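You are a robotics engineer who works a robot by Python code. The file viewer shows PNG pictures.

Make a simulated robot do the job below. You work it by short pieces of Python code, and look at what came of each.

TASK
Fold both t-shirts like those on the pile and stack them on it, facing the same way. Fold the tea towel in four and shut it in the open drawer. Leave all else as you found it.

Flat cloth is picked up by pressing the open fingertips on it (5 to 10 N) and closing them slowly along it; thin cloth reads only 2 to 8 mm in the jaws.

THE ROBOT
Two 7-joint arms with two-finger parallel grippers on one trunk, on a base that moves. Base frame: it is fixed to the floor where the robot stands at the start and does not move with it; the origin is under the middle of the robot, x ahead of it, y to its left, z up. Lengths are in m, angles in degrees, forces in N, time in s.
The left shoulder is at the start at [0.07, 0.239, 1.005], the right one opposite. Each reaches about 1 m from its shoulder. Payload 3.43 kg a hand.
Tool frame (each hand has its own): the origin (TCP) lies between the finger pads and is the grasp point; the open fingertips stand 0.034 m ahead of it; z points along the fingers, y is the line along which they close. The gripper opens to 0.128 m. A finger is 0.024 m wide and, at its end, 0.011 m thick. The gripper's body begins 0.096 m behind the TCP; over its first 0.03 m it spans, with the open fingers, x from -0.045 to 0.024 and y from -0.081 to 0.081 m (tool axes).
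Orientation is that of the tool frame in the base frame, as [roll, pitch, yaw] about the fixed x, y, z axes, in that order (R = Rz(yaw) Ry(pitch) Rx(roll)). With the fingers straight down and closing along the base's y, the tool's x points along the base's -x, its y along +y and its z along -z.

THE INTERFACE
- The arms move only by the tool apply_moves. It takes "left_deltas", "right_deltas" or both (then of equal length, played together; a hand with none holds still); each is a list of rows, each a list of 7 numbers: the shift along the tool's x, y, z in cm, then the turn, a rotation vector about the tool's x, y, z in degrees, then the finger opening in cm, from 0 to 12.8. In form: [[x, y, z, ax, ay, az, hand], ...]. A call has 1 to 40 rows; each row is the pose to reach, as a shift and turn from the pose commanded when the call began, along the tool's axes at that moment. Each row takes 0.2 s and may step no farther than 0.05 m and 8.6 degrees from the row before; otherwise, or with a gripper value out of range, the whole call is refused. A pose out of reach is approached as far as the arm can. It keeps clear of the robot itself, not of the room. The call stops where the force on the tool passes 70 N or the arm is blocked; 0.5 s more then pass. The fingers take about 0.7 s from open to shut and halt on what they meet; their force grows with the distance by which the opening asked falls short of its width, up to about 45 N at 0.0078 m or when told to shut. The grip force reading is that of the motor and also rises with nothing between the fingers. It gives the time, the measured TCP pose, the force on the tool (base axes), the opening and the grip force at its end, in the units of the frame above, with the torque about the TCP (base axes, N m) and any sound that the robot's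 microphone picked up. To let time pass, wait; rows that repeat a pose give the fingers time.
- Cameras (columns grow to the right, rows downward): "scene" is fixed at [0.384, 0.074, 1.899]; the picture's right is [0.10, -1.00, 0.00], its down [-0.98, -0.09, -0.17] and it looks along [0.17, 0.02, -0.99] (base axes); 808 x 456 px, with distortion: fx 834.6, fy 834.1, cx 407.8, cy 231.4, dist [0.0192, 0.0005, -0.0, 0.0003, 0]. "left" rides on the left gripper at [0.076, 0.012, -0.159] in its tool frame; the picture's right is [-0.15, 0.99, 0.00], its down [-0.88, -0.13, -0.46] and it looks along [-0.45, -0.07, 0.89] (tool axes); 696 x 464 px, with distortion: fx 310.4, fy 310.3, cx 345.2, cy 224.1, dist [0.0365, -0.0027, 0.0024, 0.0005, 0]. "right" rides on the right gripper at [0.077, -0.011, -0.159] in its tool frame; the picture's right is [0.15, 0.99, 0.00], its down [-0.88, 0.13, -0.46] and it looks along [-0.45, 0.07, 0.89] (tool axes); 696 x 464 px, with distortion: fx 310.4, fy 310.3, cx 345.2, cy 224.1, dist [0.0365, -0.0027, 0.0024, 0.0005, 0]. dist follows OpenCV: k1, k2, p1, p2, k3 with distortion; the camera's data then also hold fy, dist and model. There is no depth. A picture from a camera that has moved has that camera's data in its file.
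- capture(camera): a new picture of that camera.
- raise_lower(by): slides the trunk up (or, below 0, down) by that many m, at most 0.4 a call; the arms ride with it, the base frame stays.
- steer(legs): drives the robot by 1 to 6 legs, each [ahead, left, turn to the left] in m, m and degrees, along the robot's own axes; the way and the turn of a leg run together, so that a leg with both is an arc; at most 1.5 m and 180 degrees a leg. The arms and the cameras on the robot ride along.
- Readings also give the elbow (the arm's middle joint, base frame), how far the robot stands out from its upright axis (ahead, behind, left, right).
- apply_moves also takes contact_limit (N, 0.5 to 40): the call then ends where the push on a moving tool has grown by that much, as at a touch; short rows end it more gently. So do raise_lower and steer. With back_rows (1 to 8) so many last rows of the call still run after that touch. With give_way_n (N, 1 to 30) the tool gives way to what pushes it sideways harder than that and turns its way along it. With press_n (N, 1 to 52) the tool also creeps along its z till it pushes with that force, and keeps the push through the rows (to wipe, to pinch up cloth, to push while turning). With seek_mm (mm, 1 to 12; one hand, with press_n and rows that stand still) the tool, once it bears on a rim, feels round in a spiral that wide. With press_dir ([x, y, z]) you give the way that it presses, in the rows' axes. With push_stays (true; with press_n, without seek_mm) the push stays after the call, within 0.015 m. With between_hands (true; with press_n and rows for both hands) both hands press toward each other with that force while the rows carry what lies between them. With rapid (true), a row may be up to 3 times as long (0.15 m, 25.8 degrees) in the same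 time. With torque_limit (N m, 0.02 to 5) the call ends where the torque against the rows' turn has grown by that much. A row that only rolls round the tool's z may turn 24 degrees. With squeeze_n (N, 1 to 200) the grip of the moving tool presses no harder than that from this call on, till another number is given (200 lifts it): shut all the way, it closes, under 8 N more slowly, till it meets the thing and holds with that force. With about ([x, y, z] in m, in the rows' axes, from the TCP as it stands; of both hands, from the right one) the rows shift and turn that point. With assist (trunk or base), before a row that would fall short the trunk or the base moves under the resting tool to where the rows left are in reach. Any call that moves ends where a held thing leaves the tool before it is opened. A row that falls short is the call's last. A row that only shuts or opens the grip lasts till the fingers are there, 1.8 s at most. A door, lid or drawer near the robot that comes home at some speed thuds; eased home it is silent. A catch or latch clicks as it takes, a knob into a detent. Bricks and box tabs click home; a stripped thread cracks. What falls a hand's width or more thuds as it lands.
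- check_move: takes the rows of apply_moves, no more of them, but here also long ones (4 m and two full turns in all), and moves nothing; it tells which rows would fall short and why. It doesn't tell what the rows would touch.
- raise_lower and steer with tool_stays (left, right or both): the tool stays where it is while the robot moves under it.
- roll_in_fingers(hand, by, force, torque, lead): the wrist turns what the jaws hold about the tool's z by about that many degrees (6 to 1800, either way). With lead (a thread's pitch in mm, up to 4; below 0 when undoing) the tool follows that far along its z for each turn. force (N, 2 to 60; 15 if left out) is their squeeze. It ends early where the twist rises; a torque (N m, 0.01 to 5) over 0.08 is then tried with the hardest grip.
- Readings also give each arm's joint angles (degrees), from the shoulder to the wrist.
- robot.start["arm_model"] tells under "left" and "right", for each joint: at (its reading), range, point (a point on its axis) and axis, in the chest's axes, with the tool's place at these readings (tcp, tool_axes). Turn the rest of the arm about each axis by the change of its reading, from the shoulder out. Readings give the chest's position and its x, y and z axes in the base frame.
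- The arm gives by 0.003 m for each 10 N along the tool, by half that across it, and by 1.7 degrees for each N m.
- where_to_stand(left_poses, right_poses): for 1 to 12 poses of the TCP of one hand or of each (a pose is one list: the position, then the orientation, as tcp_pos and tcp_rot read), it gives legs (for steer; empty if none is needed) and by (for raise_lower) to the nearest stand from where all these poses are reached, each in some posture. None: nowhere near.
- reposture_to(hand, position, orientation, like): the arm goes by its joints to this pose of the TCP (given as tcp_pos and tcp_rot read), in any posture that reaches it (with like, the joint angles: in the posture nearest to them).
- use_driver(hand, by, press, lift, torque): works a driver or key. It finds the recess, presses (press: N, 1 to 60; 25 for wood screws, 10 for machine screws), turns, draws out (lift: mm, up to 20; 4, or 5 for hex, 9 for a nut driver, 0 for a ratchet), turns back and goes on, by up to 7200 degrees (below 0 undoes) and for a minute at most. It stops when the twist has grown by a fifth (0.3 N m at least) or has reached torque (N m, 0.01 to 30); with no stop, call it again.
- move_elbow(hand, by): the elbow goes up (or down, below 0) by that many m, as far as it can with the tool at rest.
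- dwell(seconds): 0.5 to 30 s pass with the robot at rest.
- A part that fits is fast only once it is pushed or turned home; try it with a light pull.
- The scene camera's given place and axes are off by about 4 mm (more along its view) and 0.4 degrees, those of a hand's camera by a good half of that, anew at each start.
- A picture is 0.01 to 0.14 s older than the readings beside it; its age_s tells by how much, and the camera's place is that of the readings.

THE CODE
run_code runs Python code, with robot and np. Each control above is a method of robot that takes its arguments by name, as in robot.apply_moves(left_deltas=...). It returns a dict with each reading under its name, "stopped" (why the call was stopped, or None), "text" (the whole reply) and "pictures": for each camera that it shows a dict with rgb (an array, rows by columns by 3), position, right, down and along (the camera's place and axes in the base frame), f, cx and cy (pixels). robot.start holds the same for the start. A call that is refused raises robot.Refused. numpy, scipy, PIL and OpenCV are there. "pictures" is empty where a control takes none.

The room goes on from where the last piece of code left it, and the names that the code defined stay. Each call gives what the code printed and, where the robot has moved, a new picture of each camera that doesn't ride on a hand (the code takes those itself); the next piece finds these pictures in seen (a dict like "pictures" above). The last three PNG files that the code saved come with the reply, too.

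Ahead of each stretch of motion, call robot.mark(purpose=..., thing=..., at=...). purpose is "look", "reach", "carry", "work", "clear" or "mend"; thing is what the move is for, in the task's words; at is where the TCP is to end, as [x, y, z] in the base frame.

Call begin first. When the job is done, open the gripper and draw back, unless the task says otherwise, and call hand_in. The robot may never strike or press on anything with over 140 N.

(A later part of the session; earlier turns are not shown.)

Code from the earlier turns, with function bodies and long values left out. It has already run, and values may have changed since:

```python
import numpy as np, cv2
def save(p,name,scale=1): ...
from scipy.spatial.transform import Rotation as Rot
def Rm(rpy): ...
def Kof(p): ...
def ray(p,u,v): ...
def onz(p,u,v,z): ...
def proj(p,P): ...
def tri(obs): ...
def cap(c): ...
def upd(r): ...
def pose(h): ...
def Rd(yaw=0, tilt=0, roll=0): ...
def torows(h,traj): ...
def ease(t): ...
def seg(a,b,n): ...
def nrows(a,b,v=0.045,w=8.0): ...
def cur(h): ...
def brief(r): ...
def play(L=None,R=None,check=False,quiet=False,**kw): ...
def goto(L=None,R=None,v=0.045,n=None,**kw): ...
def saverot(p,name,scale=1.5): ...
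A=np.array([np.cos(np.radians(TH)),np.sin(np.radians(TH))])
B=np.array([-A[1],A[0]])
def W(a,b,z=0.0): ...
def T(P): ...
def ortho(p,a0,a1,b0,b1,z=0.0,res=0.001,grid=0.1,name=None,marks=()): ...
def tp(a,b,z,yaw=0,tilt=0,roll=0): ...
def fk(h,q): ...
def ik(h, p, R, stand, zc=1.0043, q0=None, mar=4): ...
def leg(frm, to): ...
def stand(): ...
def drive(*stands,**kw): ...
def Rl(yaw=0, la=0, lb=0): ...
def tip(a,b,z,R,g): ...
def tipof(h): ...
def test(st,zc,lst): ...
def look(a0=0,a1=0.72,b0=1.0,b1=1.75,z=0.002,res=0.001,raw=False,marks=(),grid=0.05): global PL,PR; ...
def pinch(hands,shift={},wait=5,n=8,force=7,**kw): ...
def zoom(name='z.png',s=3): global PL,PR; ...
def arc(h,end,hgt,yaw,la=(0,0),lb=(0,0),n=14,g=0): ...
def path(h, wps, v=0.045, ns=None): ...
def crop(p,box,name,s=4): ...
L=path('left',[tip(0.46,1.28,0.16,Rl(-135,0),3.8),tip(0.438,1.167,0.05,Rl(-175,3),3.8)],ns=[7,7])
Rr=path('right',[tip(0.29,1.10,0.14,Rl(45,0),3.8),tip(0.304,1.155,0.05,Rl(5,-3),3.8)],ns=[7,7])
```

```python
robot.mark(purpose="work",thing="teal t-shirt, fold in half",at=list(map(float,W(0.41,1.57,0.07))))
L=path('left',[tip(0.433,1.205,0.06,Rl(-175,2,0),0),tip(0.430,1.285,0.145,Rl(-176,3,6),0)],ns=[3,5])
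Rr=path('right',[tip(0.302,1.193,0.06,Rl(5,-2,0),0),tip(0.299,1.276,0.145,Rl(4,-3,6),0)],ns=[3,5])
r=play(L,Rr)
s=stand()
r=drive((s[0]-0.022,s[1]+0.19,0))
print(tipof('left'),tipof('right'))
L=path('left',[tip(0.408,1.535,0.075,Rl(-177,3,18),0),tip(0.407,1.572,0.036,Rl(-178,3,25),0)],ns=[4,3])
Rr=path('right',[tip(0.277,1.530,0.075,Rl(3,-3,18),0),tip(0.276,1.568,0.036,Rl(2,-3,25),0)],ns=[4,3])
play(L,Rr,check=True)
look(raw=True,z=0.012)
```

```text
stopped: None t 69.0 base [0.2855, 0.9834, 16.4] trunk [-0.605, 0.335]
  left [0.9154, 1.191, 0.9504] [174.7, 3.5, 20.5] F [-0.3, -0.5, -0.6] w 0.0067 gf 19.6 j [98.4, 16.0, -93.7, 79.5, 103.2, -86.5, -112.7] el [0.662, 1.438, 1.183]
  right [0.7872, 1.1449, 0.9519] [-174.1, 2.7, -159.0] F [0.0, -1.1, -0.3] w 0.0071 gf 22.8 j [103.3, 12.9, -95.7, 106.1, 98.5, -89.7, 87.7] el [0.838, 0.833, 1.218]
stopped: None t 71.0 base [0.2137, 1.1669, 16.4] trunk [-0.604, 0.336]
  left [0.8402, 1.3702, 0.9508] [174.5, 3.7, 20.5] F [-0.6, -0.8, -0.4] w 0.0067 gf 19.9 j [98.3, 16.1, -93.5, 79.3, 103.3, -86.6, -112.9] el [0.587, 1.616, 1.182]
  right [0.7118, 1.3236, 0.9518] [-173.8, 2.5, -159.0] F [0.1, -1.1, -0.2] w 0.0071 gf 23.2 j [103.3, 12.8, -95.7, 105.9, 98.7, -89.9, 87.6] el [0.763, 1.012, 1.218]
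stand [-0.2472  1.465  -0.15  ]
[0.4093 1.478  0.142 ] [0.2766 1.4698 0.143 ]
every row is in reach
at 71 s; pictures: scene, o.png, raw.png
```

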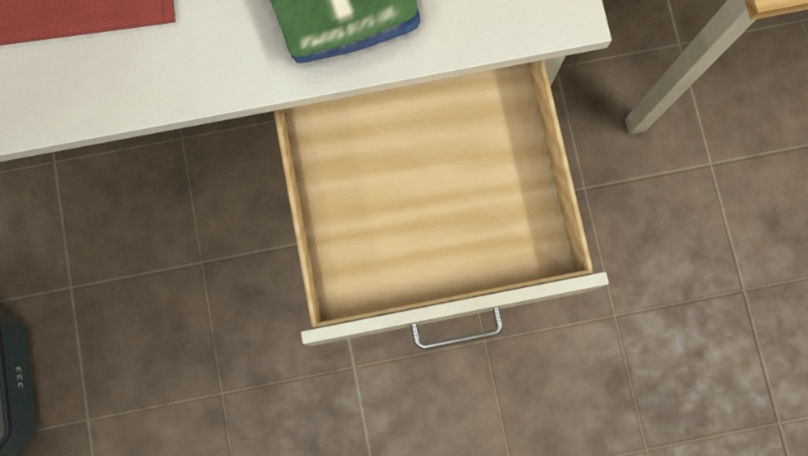

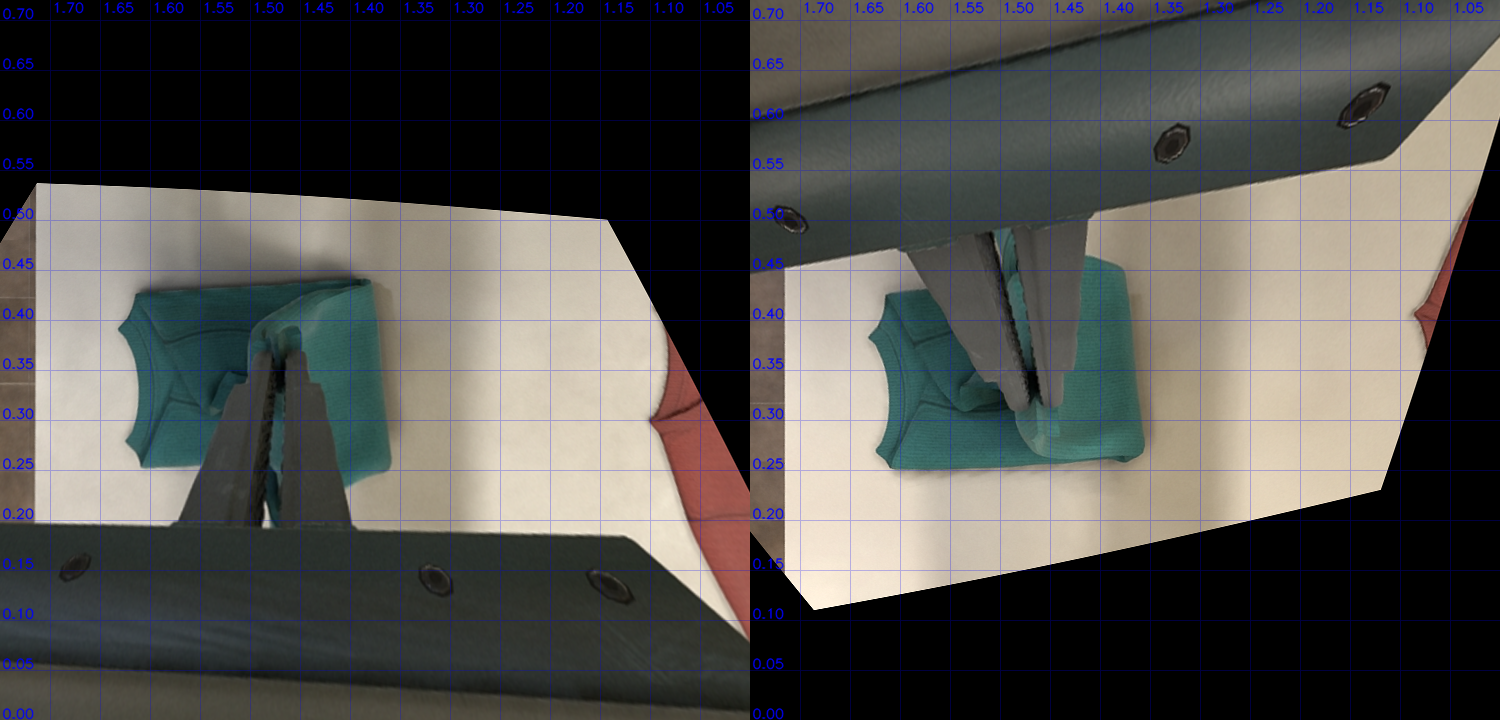

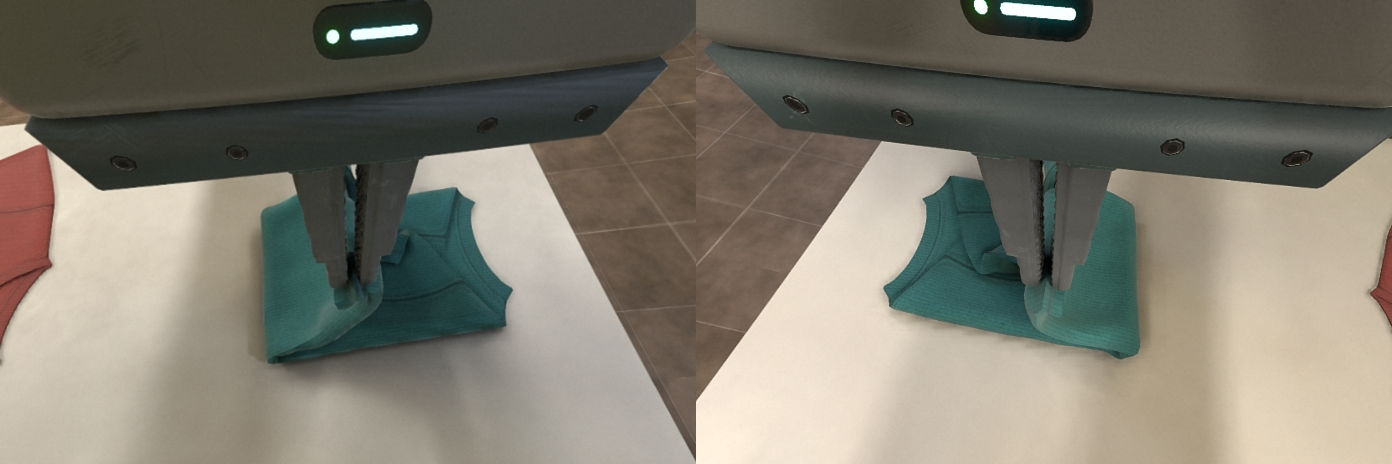

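```python
L=path('left',[tip(0.408,1.535,0.075,Rl(-177,3,18),0),tip(0.407,1.572,0.036,Rl(-178,3,27),0)],ns=[4,3])
Rr=path('right',[tip(0.277,1.532,0.075,Rl(3,-3,18),0),tip(0.276,1.571,0.036,Rl(2,-3,27),0)],ns=[4,3])
r=play(L,Rr)
look(a0=0.15,a1=0.55,b0=1.32,b1=1.70,res=0.0005,z=0.015,grid=0.02,raw=True)
```

```text
stopped: None t 72.9 base [0.2137, 1.1669, 16.3] trunk [-0.604, 0.336]
  left [0.8082, 1.4701, 0.8412] [153.1, 4.0, 17.7] F [-0.7, -1.5, 1.2] w 0.0063 gf 17.4 j [82.1, 36.9, -87.8, 88.0, 103.9, -68.6, -131.1] el [0.491, 1.738, 1.074]
  right [0.6794, 1.4311, 0.8411] [-153.0, 2.1, -161.0] F [-0.1, -1.1, 0.0] w 0.0065 gf 21.1 j [94.9, -15.5, -107.5, 76.7, 96.1, -99.8, 88.3] el [0.694, 1.208, 1.148]
at 73 s; pictures: scene, o.png, raw.png
```

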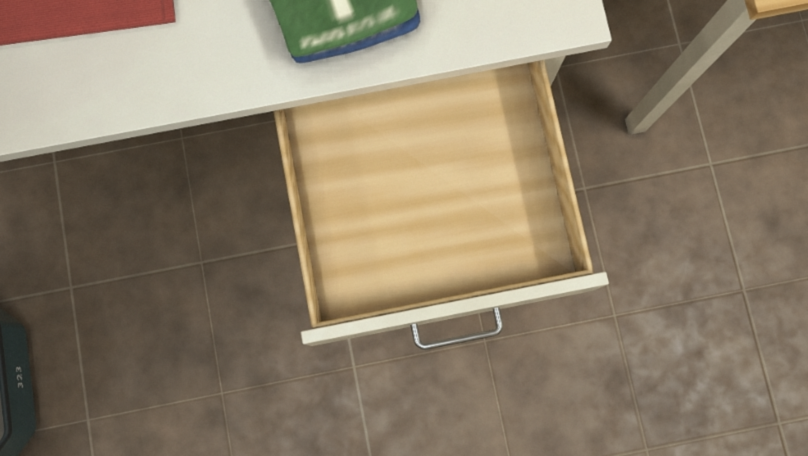

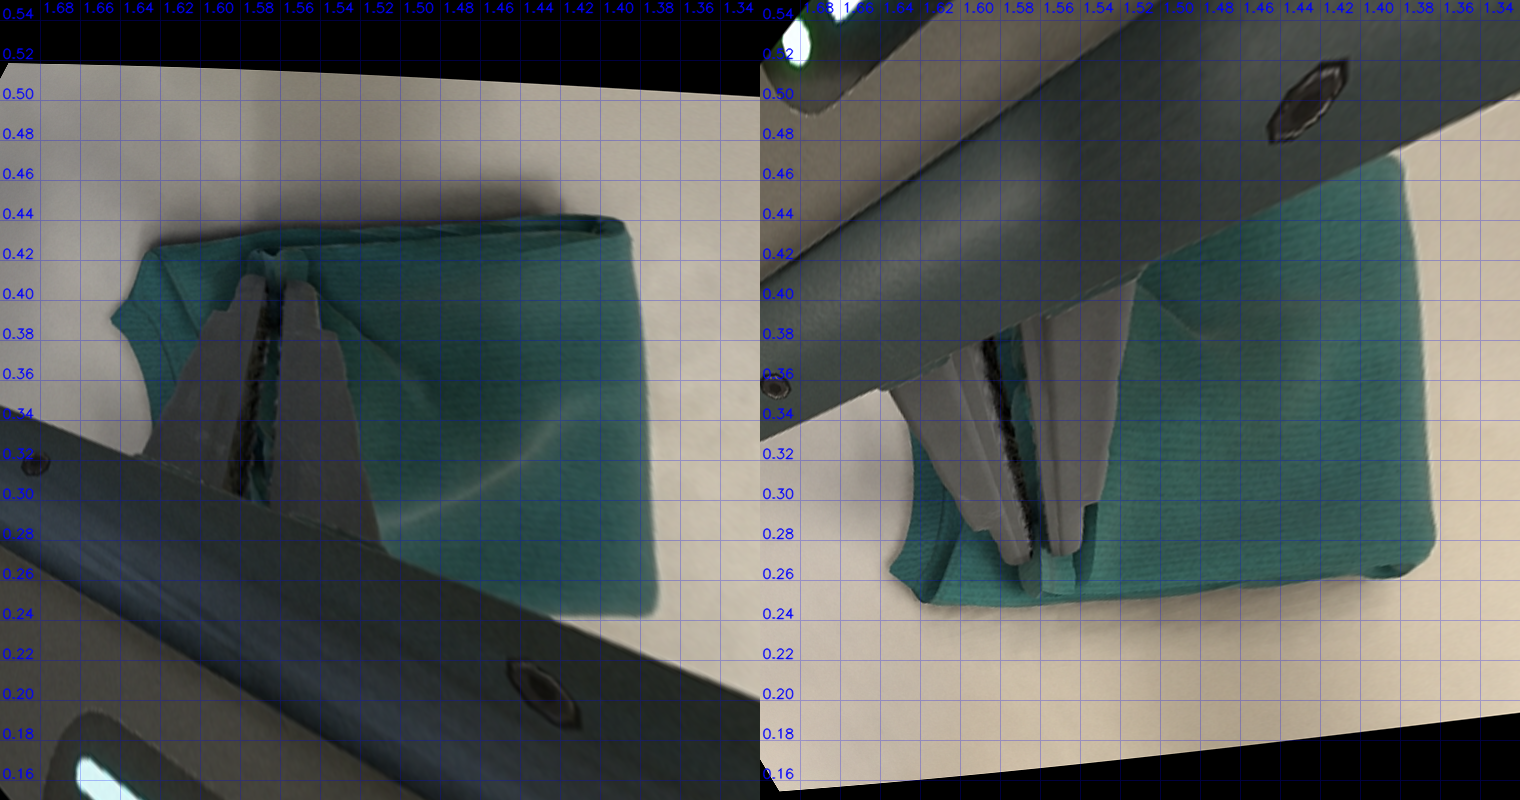

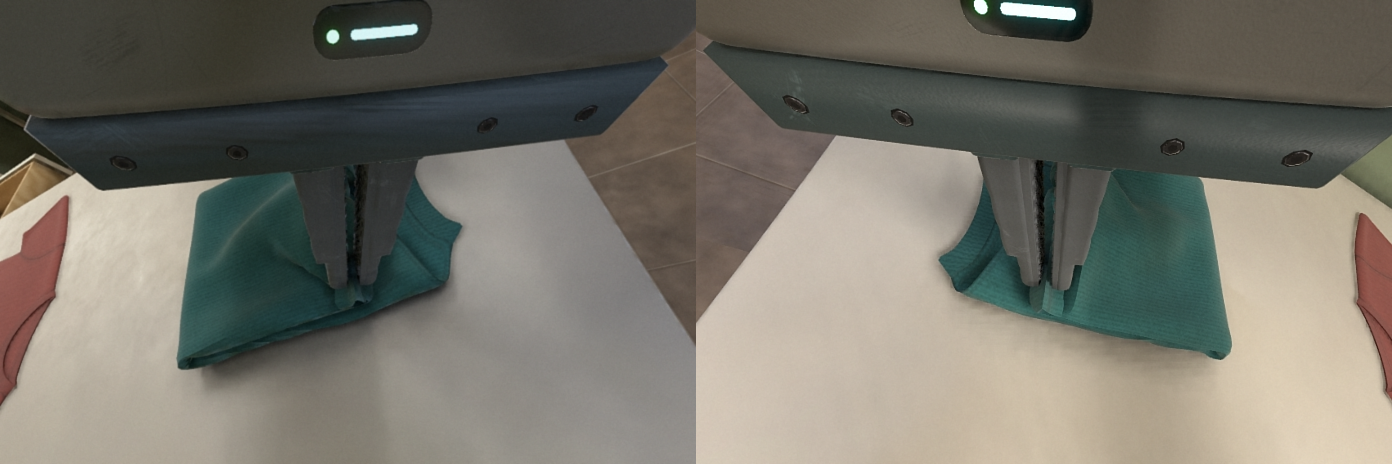

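```python
robot.mark(purpose="clear",thing="teal t-shirt",at=list(map(float,W(0.42,1.42,0.15))))
L=path('left',[tip(0.407,1.578,0.038,Rl(-178,3,24),2.0),tip(0.406,1.625,0.042,Rl(-178,3,8),2.4),tip(0.41,1.60,0.10,Rl(-178,3,0),3.5),tip(0.418,1.42,0.10,Rl(-176,2,-10),4.5)],ns=[3,4,2,5])
Rr=path('right',[tip(0.276,1.577,0.038,Rl(2,-3,24),2.0),tip(0.275,1.624,0.042,Rl(2,-3,8),2.4),tip(0.277,1.60,0.10,Rl(2,-3,0),3.5),tip(0.285,1.41,0.10,Rl(4,-2,-10),4.5)],ns=[3,4,2,5])
c=play(L,Rr,check=True)
if 'every row' in c['text']:
    r=play(L,Rr)
    look(a0=0.15,a1=0.55,b0=1.32,b1=1.70,res=0.0005,z=0.015,grid=0.02,raw=True)
```

```text
every row is in reach
stopped: None t 77.6 base [0.2137, 1.1669, 16.3] trunk [-0.604, 0.336]
  left [0.8668, 1.3081, 0.9086] [-170.0, 1.1, 20.5] F [0.0, 0.2, -0.4] w 0.0435 gf 0.0 j [97.0, -0.9, -99.3, 64.5, 97.5, -94.2, -111.7] el [0.631, 1.498, 1.17]
  right [0.7399, 1.26, 0.9085] [169.9, 2.5, -159.6] F [-0.5, 0.1, 0.6] w 0.0462 gf 0.0 j [95.5, 30.7, -93.8, 115.2, 92.8, -76.8, 80.1] el [0.769, 0.881, 1.158]
at 78 s; pictures: scene, o.png, raw.png
```

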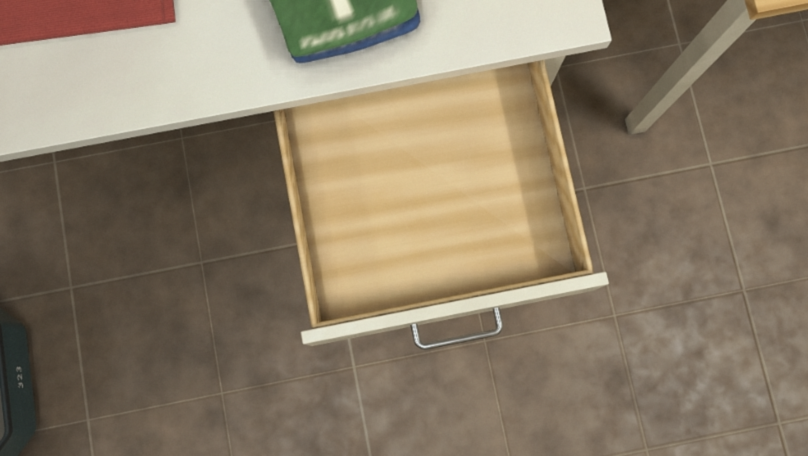

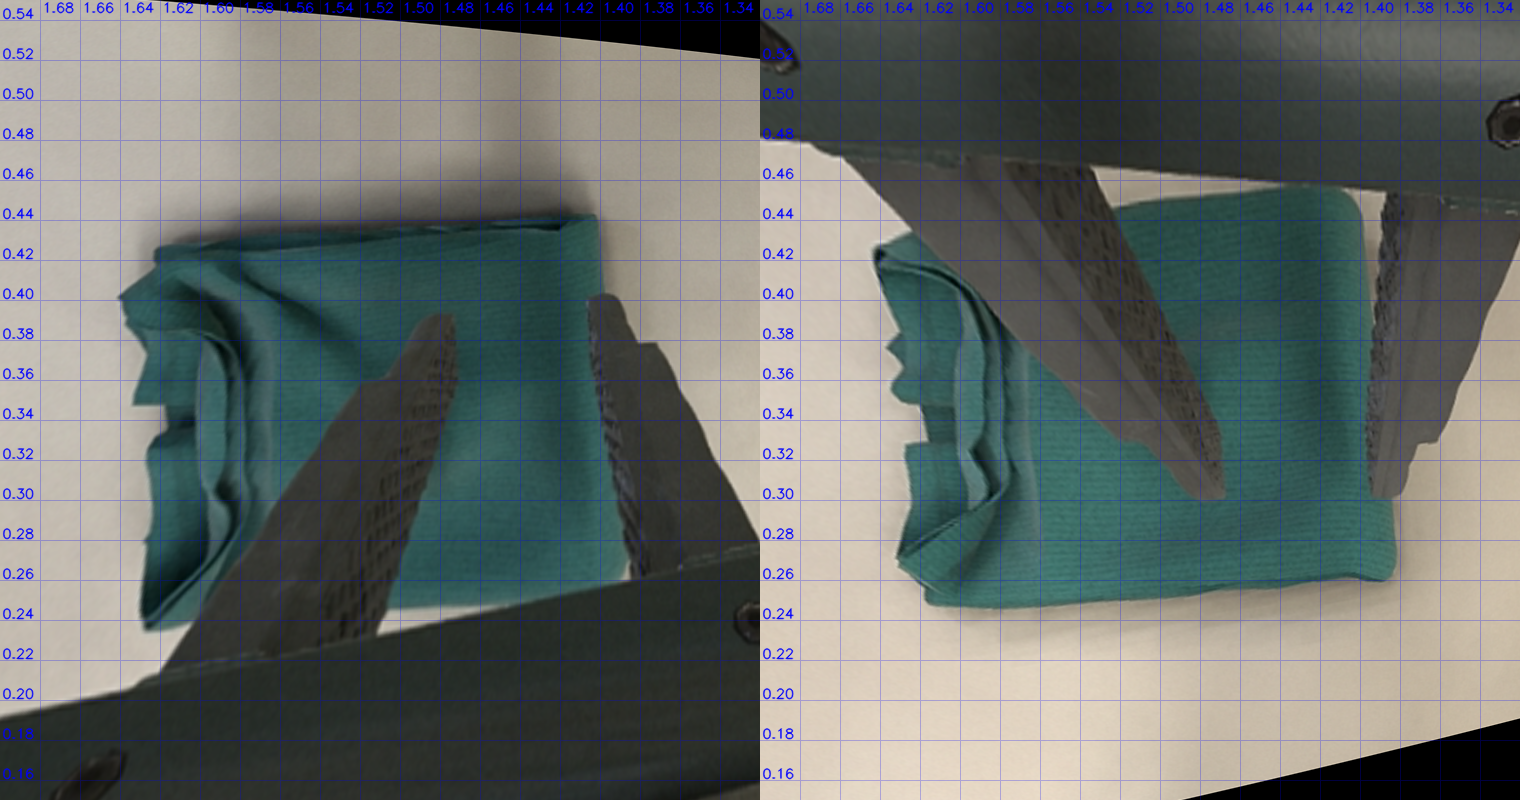

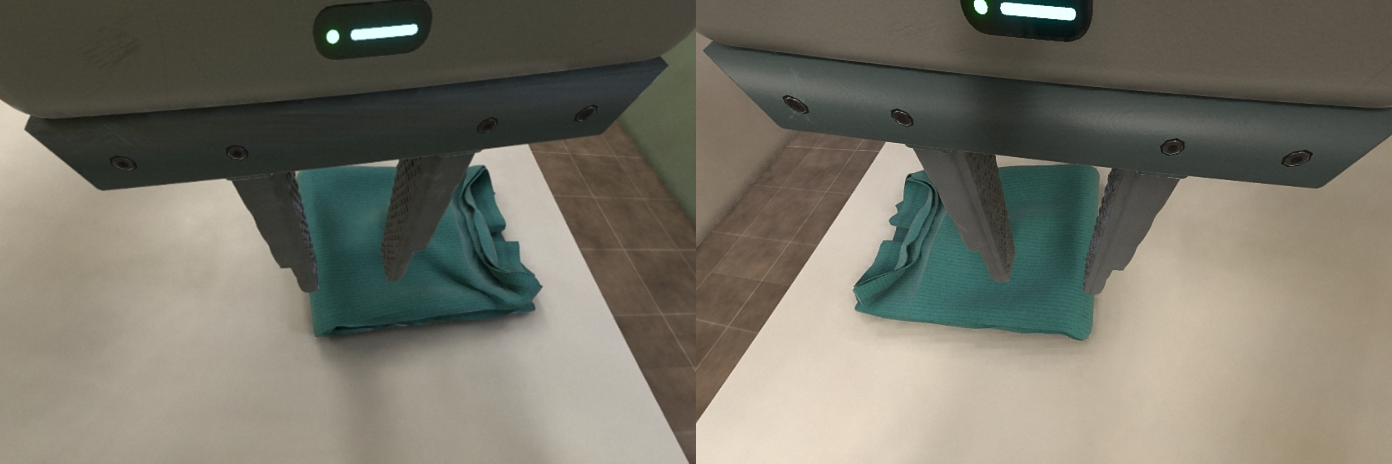

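```python
robot.mark(purpose="reach",thing="folded teal t-shirt",at=list(map(float,W(0.415,1.40,0.05))))
Lt=tip(0.414,1.414,0.021,Rl(-174,0,-22),4.5); Rt=tip(0.286,1.401,0.021,Rl(6,-2,-22),4.5)
c=goto(Lt,Rt,n=5,check=True)
def pinch3(hands,shift={},wait=5,n=8,force=7,g1=0,**kw):
    tr={}
    for h in hands:
        p,R,g=cur(h); s=shift.get(h,(0,0,0)); d=np.r_[s[0]*A+s[1]*B,s[2]]
        tr[h]=[(p,R,g)]*wait+[(p+d*i/n,R,g+(g1-g)*i/n) for i in range(1,n+1)]+[(p+d,R,g1)]*2
    r=play(tr.get('left'),tr.get('right'),press_n=force,**kw)
    for h in hands: print(h,'tip',tipof(h))
    return r
if 'every row' in c['text']:
    r=goto(Lt,Rt,n=5)
    zoom('z0.png')
```

```text
every row is in reach
stopped: None t 79.2 base [0.2137, 1.1669, 16.3] trunk [-0.604, 0.336]
  left [0.865, 1.2944, 0.8279] [-157.9, -2.2, 22.4] F [0.1, 0.3, -0.4] w 0.0435 gf 0.0 j [90.8, -10.0, -106.4, 55.6, 90.6, -96.9, -108.8] el [0.641, 1.432, 1.121]
  right [0.7453, 1.2443, 0.8284] [158.5, 4.4, -158.4] F [-0.3, -0.6, 1.5] w 0.0462 gf 0.0 j [83.7, 38.9, -93.8, 117.0, 84.0, -63.5, 72.0] el [0.754, 0.821, 1.083]
at 79 s; pictures: scene, z0.png
```

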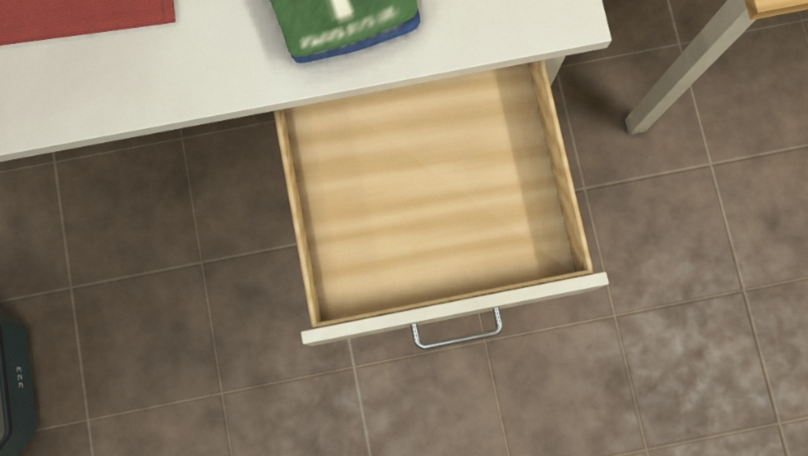

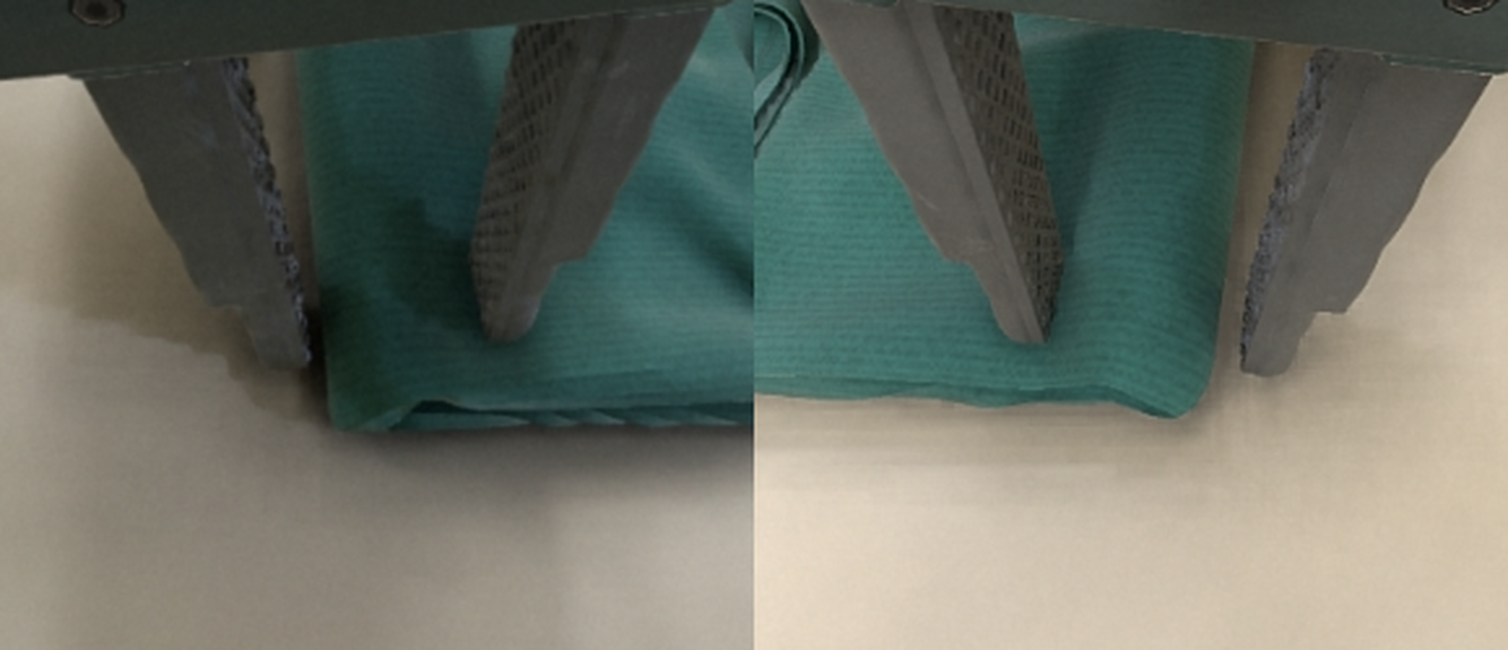

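```python
r=pinch3(['left','right'],{'left':(0,0.007,-0.004),'right':(0,0.008,-0.004)},wait=4,n=9,force=5)
zoom()
```

```text
stopped: None t 88.2 base [0.2137, 1.1669, 16.3] trunk [-0.604, 0.336]
  left [0.8629, 1.3032, 0.8228] [-157.6, -2.4, 22.0] F [-0.6, 2.0, 6.3] w 0.0071 gf 38.3 j [90.4, -8.9, -106.4, 56.9, 89.7, -96.7, -108.8] el [0.641, 1.44, 1.117]
  right [0.7438, 1.2531, 0.8228] [158.3, 4.2, -158.6] F [0.3, 0.8, 5.6] w 0.0084 gf 22.6 j [82.9, 37.7, -93.8, 116.0, 83.5, -63.2, 72.4] el [0.756, 0.829, 1.077]
left tip [0.414  1.4238 0.0164]
right tip [0.2867 1.4094 0.0163]
at 88 s; pictures: scene, z.png
```

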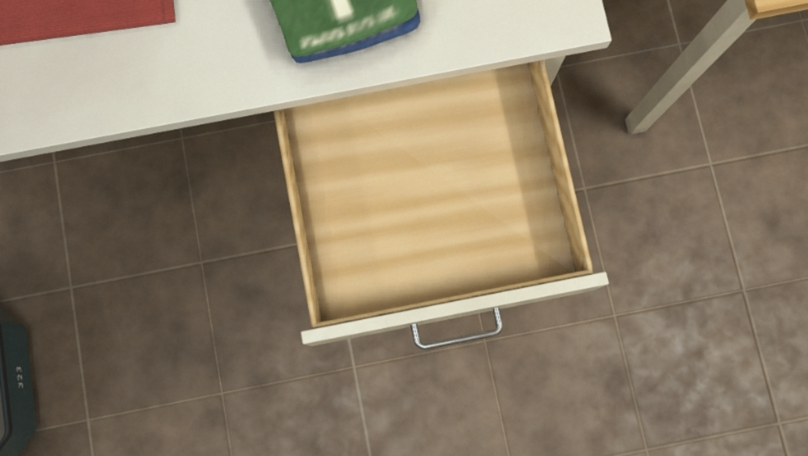

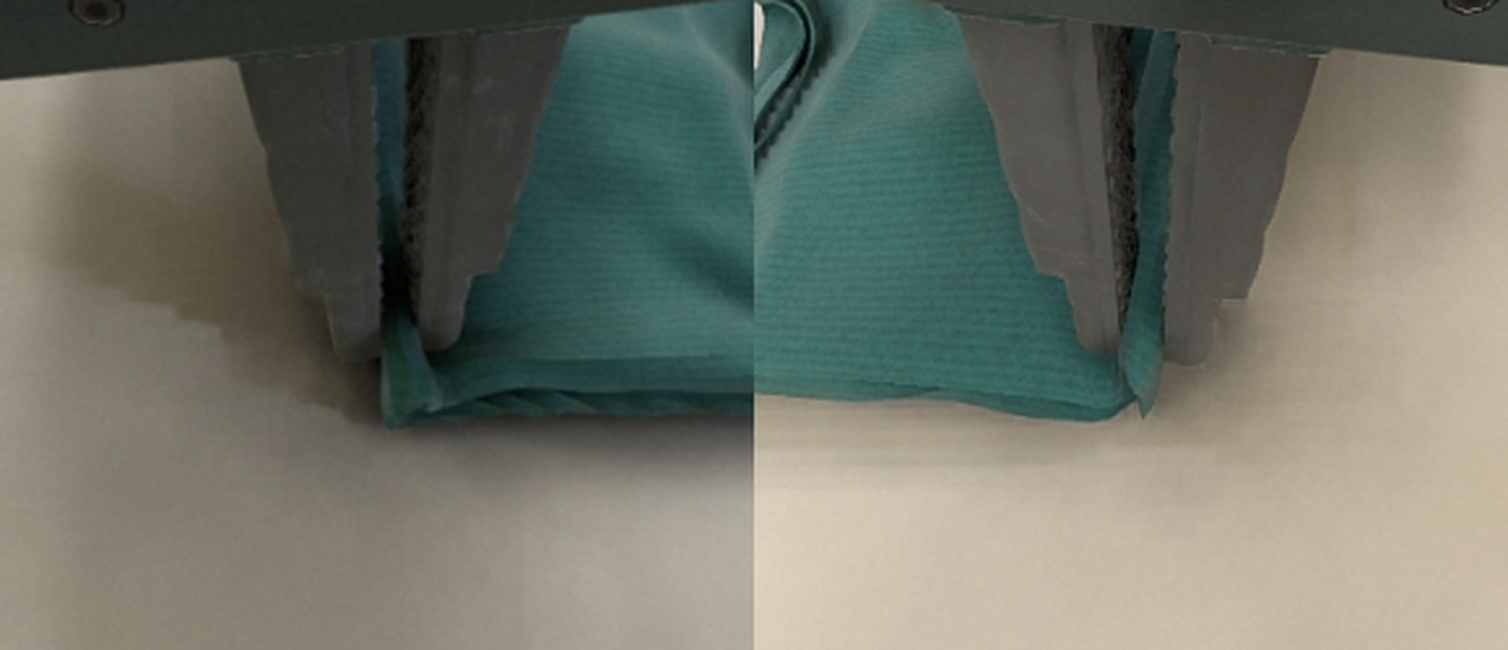

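```python
Ps=cap('scene')
ortho(Ps,-0.05,0.2,0.18,0.55,z=0.035,res=0.0005,grid=0.02,name='o1.png')
PA=9.3; U=np.array([np.cos(np.radians(PA)),np.sin(np.radians(PA))]); V=np.array([-U[1],U[0]]); PO=np.array([0.052,0.354])
def pilepose(side,u,z,lean,g=0,half=0.064,spread=2):
    # side +1 left hand, -1 right hand; lean>0: wrist toward the robot
    ab=PO+u*U+side*half*V
    R=Rot.from_euler('z',PA,degrees=True).as_matrix()@Rl(-90*side,-lean,side*spread)
    return tip(ab[0],ab[1],z,R,g)
keys=[(0.30,0.245,5),(0.17,0.21,15),(0.022,0.058,38)]
def worst(st,zc,poses):
    return max(ik(h,t[0],t[1],st,zc,mar=6)[1] for h,t in poses)
poses=[(h,pilepose(s,*k)) for h,s in (('left',1),('right',-1)) for k in keys]
res=[]
for sa in [-0.26,-0.32,-0.38]:
  for sb in [0.66,0.72]:
    for hd in [-25,-35,-45]:
        res.append((worst((sa,sb,hd),1.124,poses),sa,sb,hd))
for x in sorted(res)[:8]: print(x)
```

```text
(np.float64(0.0), -0.32, 0.72, -25)
(np.float64(0.0), -0.26, 0.72, -35)
(np.float64(0.14), -0.32, 0.66, -35)
(np.float64(0.31), -0.26, 0.72, -45)
(np.float64(0.52), -0.26, 0.66, -45)
(np.float64(0.62), -0.32, 0.72, -35)
(np.float64(1.08), -0.32, 0.66, -25)
(np.float64(1.1), -0.38, 0.66, -25)
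at 91 s; pictures: o1.png
```

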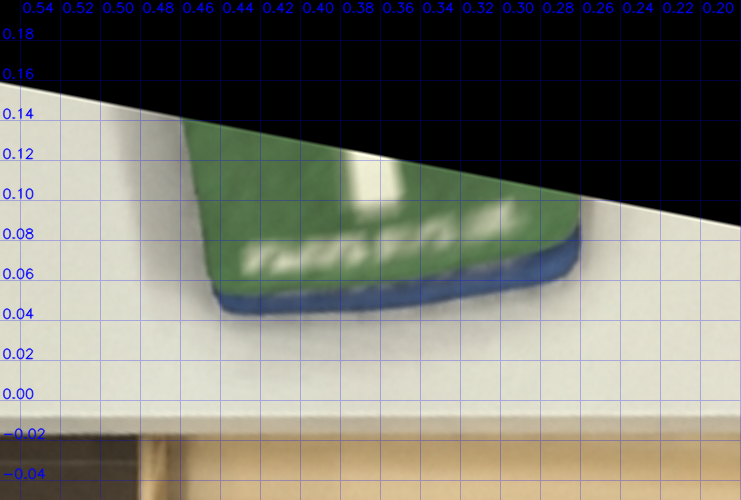

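```python
PO=np.array([0.055,0.353])
def pair(c,phi,lean,half,g=0,spread=2):
    # c: middle of the fingertips (a,b,z); phi: table direction; lean>0: wrists toward -phi
    Vv=np.array([-np.sin(np.radians(phi)),np.cos(np.radians(phi))]); out=[]
    for side in (1,-1):
        ab=np.array(c[:2])+side*half*Vv
        R=Rot.from_euler('z',phi,degrees=True).as_matrix()@Rl(-90*side,-lean,side*spread)
        out.append(tip(ab[0],ab[1],c[2],R,g))
    return out
from scipy.interpolate import PchipInterpolator
def pairpath(keys,ns,half,g=0,spread=2):
    # keys: rows [a,b,z,phi,lean]; first key is the present state
    t=np.r_[0,np.cumsum(ns)]; f=PchipInterpolator(t,np.array(keys,float),axis=0); L=[];R=[]
    for i in range(1,t[-1]+1):
        k=f(i); l,r_=pair(k[:3],k[3],k[4],half,g,spread); L.append(l); R.append(r_)
    return L,R
def relto(st_from,st_to,ab):
    # where a point must be now so that it is at ab after driving
    def M(h): h=np.radians(h); return np.array([[np.cos(h),-np.sin(h)],[np.sin(h),np.cos(h)]])
    return np.array(st_from[:2])+M(st_from[2])@M(st_to[2]).T@(np.array(ab)-np.array(st_to[:2]))
SP=(-0.29,0.71,-30)
tl,tr_=tipof('left'),tipof('right'); c0=(tl+tr_)/2; half=np.linalg.norm((tl-tr_)[:2])/2; print(c0,half)
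ab=relto(stand(),SP,PO+0.27*U); print(ab)
keys=[[*c0,-84,-22],[c0[0]-0.003,c0[1]+0.03,0.09,-84,-14],[c0[0]-0.01,c0[1]+0.10,0.27,-80,0],[ab[0],ab[1],0.34,PA+30+stand()[2],8]]
L,Rr=pairpath(keys,[4,6,22],half)
play(L,Rr,check=True)
```

```text
[0.3503 1.4166 0.0163] 0.06404313859304168
[0.4391 1.4964]
every row is in reach
at 91 s; pictures: scene
```

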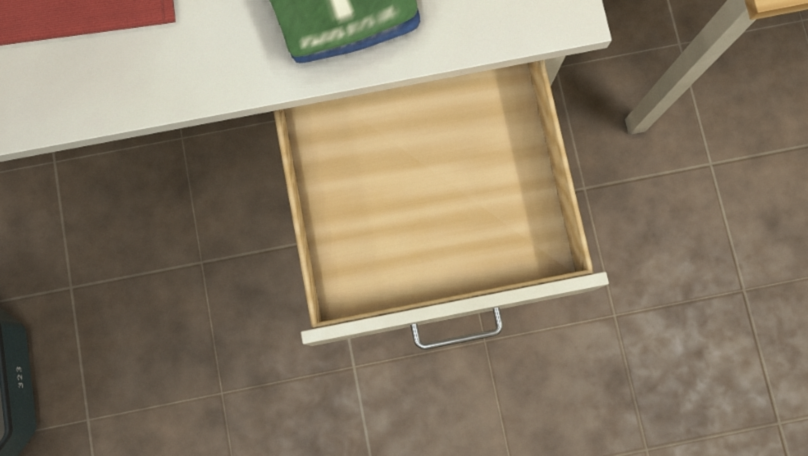

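```python
robot.mark(purpose="carry",thing="folded teal t-shirt",at=list(map(float,W(0.07,0.42,0.09))))
L,Rr=pairpath(keys,[4,7,23],half)
r=play(L,Rr)
look(raw=True)
```

```text
stopped: None t 99.7 base [0.2137, 1.1669, 16.3] trunk [-0.604, 0.336]
  left [0.8048, 1.4268, 1.1452] [172.5, 2.2, 145.7] F [0.8, 0.4, -1.0] w 0.0065 gf 35.8 j [121.0, 19.7, -98.6, 83.2, 110.6, -95.1, 11.3] el [0.523, 1.625, 1.333]
  right [0.9117, 1.3534, 1.1472] [-172.0, 1.3, -33.9] F [-0.4, 0.3, 0.2] w 0.0076 gf 19.2 j [107.8, 8.2, -78.8, 56.8, 97.3, -102.6, -77.9] el [0.745, 1.042, 1.261]
at 100 s; pictures: scene, o.png, raw.png
```

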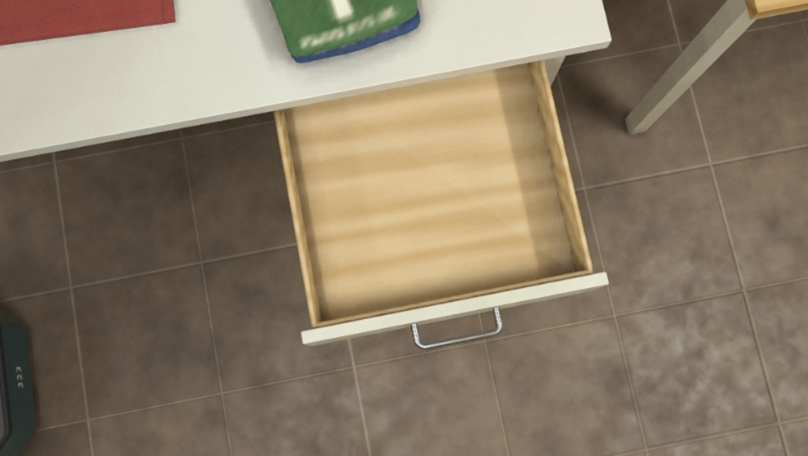

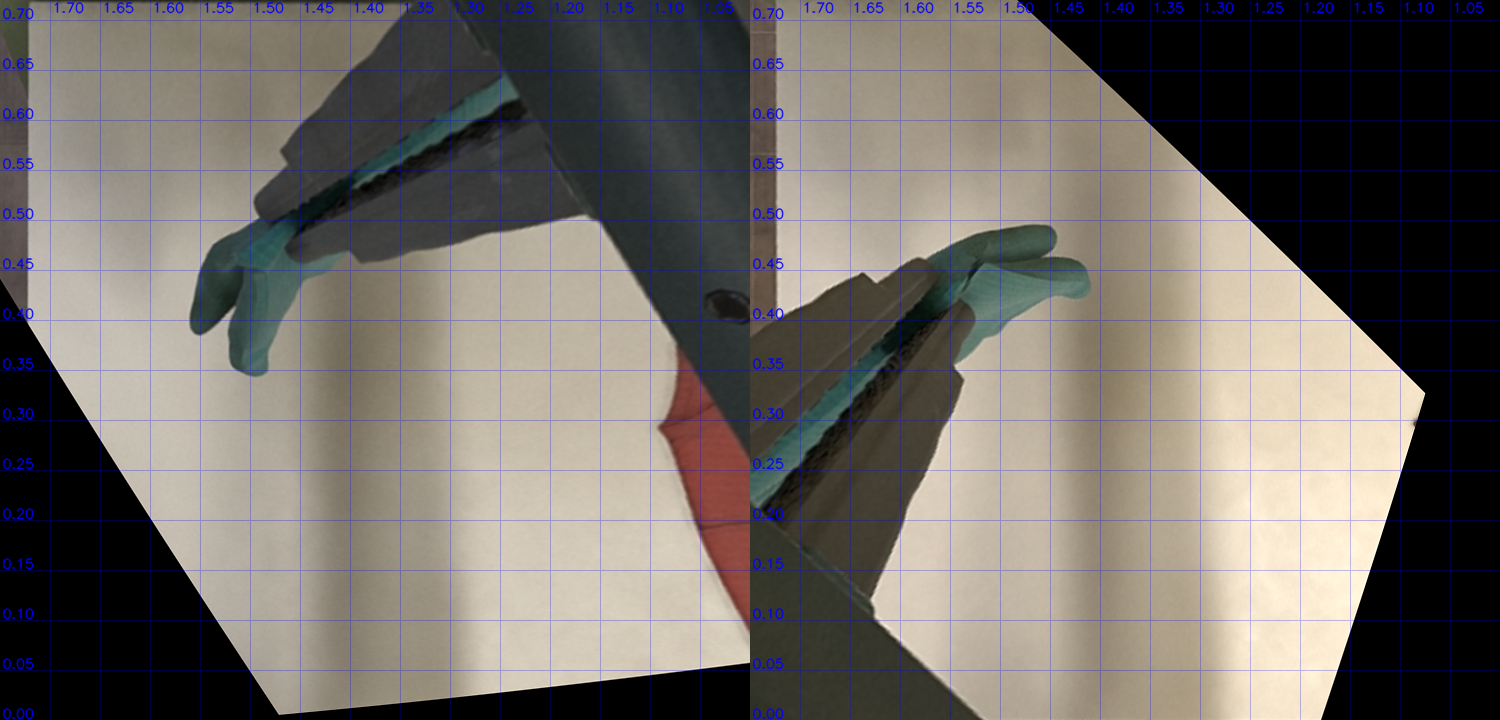

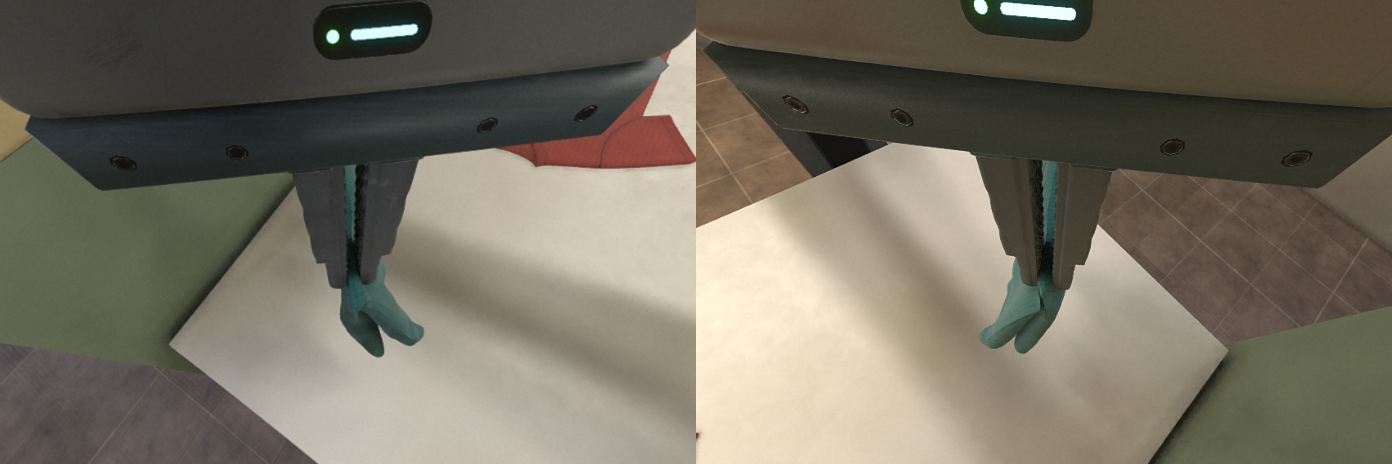

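```python
r=drive((-0.29,0.84,-25))
print(tipof('left'),tipof('right'))
look(a0=-0.4,a1=0.72,b0=0.1,b1=0.85,z=0.035,raw=True)
```

```text
stopped: None t 105.2 base [0.3449, 0.5607, -9.4] trunk [-0.604, 0.336]
  left [0.9929, 0.5405, 1.1449] [172.5, 2.2, 120.2] F [0.5, -0.1, -1.0] w 0.0065 gf 35.9 j [121.0, 19.6, -98.6, 83.1, 110.6, -95.0, 11.5] el [0.824, 0.842, 1.333]
  right [1.0575, 0.4281, 1.1467] [-172.2, 1.9, -59.5] F [-1.1, 1.0, 0.2] w 0.0076 gf 18.7 j [107.7, 8.1, -78.6, 56.2, 97.5, -102.8, -78.3] el [0.773, 0.221, 1.26]
stand [ -0.2941   0.8466 -25.95  ]
[0.3259 0.6424 0.3362] [0.3554 0.5187 0.338 ]
at 105 s; pictures: scene, o.png, raw.png
```

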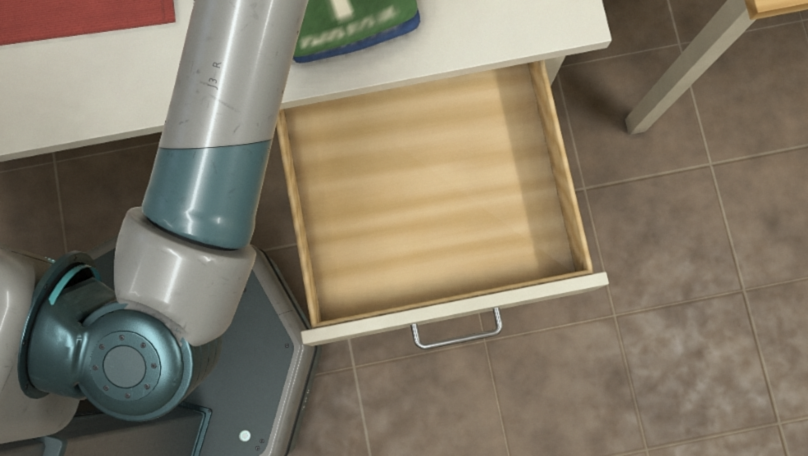

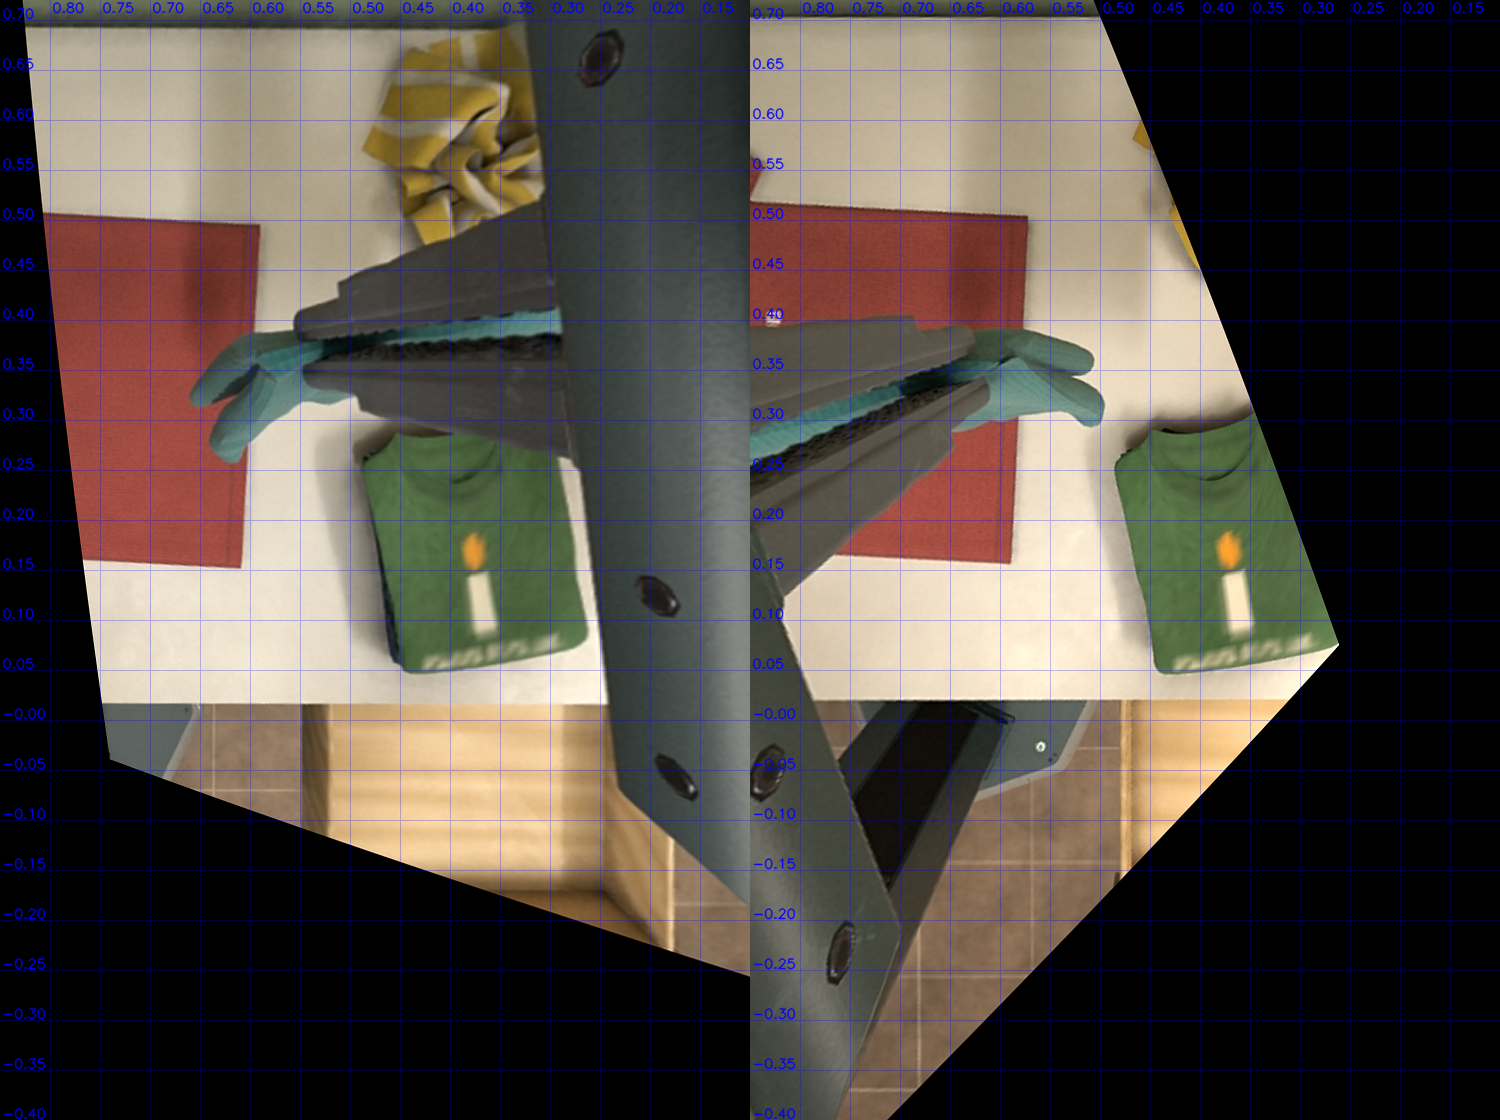

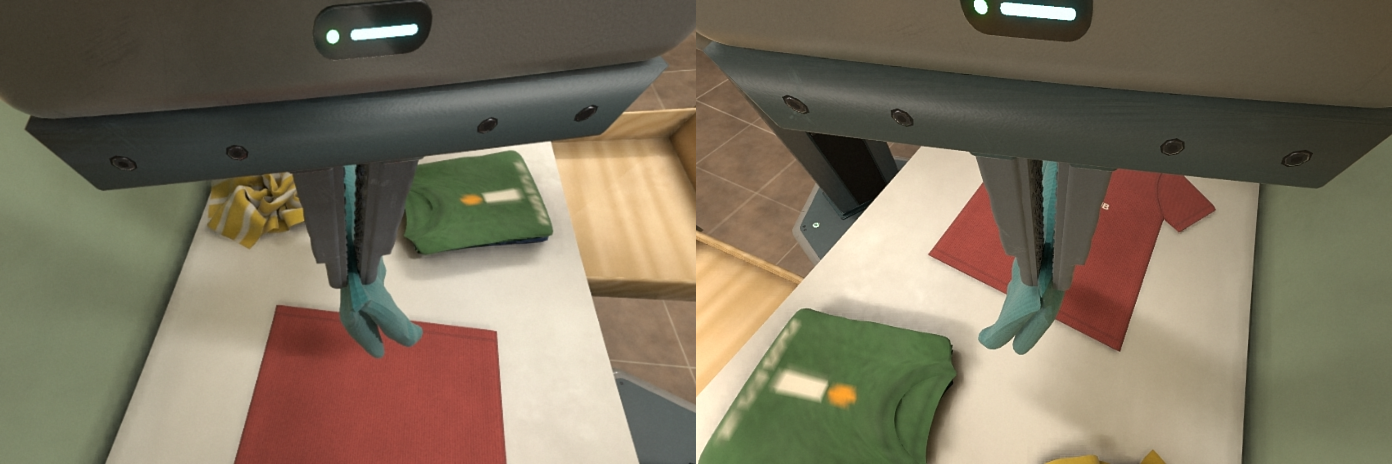

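```python
r=drive((-0.275,0.71,-30))
tl,tr_=tipof('left'),tipof('right'); c0=(tl+tr_)/2; d=tl-tr_; phi0=np.degrees(np.arctan2(d[1],d[0]))-90; print(c0,phi0)
def pk(u,z,lean,dv=0): return [*(PO+u*U+dv*V),z,PA,lean]
keys=[[*c0,phi0,8],pk(0.31,0.29,12),pk(0.30,0.245,12),pk(0.225,0.24,12),pk(0.155,0.205,17)]
L,Rr=pairpath(keys,[3,3,4,4],half)
keys2=[pk(0.155,0.205,17),pk(0.085,0.145,26),pk(0.04,0.09,34),pk(0.022,0.062,38)]
L2,R2=pairpath(keys2,[4,4,3],half)
play(L+L2,Rr+R2,check=True)
```

```text
stopped: None t 108.1 base [0.4014, 0.438, -12.9] trunk [-0.604, 0.336]
  left [1.0485, 0.3743, 1.1455] [172.5, 2.2, 116.5] F [1.1, -0.1, -1.0] w 0.0065 gf 35.4 j [121.0, 19.7, -98.6, 83.1, 110.6, -95.1, 11.6] el [0.9, 0.685, 1.333]
  right [1.1056, 0.258, 1.1474] [-172.1, 1.8, -63.2] F [-0.6, 0.4, 0.4] w 0.0076 gf 19.2 j [107.7, 8.1, -78.6, 56.3, 97.5, -102.8, -78.3] el [0.809, 0.069, 1.26]
stand [ -0.2749   0.7128 -29.45  ]
[0.3425 0.4043 0.3378] 9.696625489090678
every row is in reach
at 108 s; pictures: scene
```

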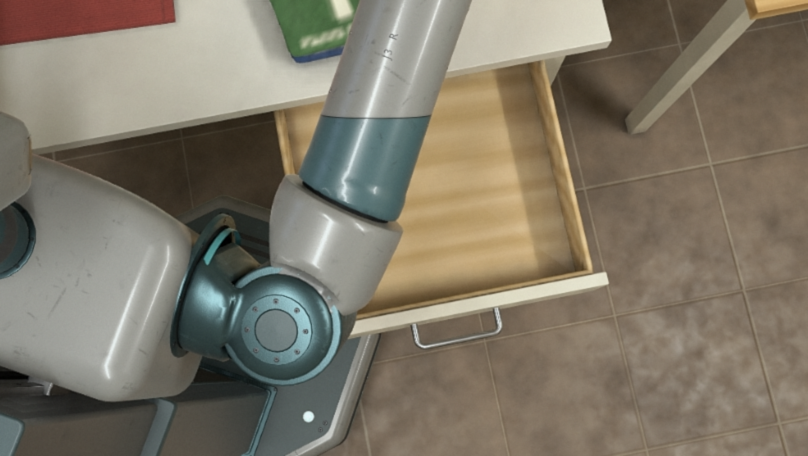

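```python
r=play(L,Rr)
look(a0=-0.05,a1=0.55,b0=0.1,b1=0.65,z=0.04,raw=True,res=0.00075)
```

```text
stopped: None t 112.6 base [0.4014, 0.438, -12.9] trunk [-0.604, 0.336]
  left [0.9223, 0.308, 1.0118] [163.1, 2.0, 115.5] F [1.7, 0.0, -1.1] w 0.0065 gf 35.3 j [117.7, 10.1, -103.2, 108.7, 99.8, -84.7, 43.5] el [0.908, 0.612, 1.316]
  right [0.9788, 0.1907, 1.0118] [-163.1, 2.0, -63.8] F [-0.4, 0.7, 0.5] w 0.0076 gf 18.9 j [95.2, 35.7, -78.6, 107.4, 90.5, -87.2, -56.6] el [0.724, -0.112, 1.163]
at 113 s; pictures: scene, o.png, raw.png
```

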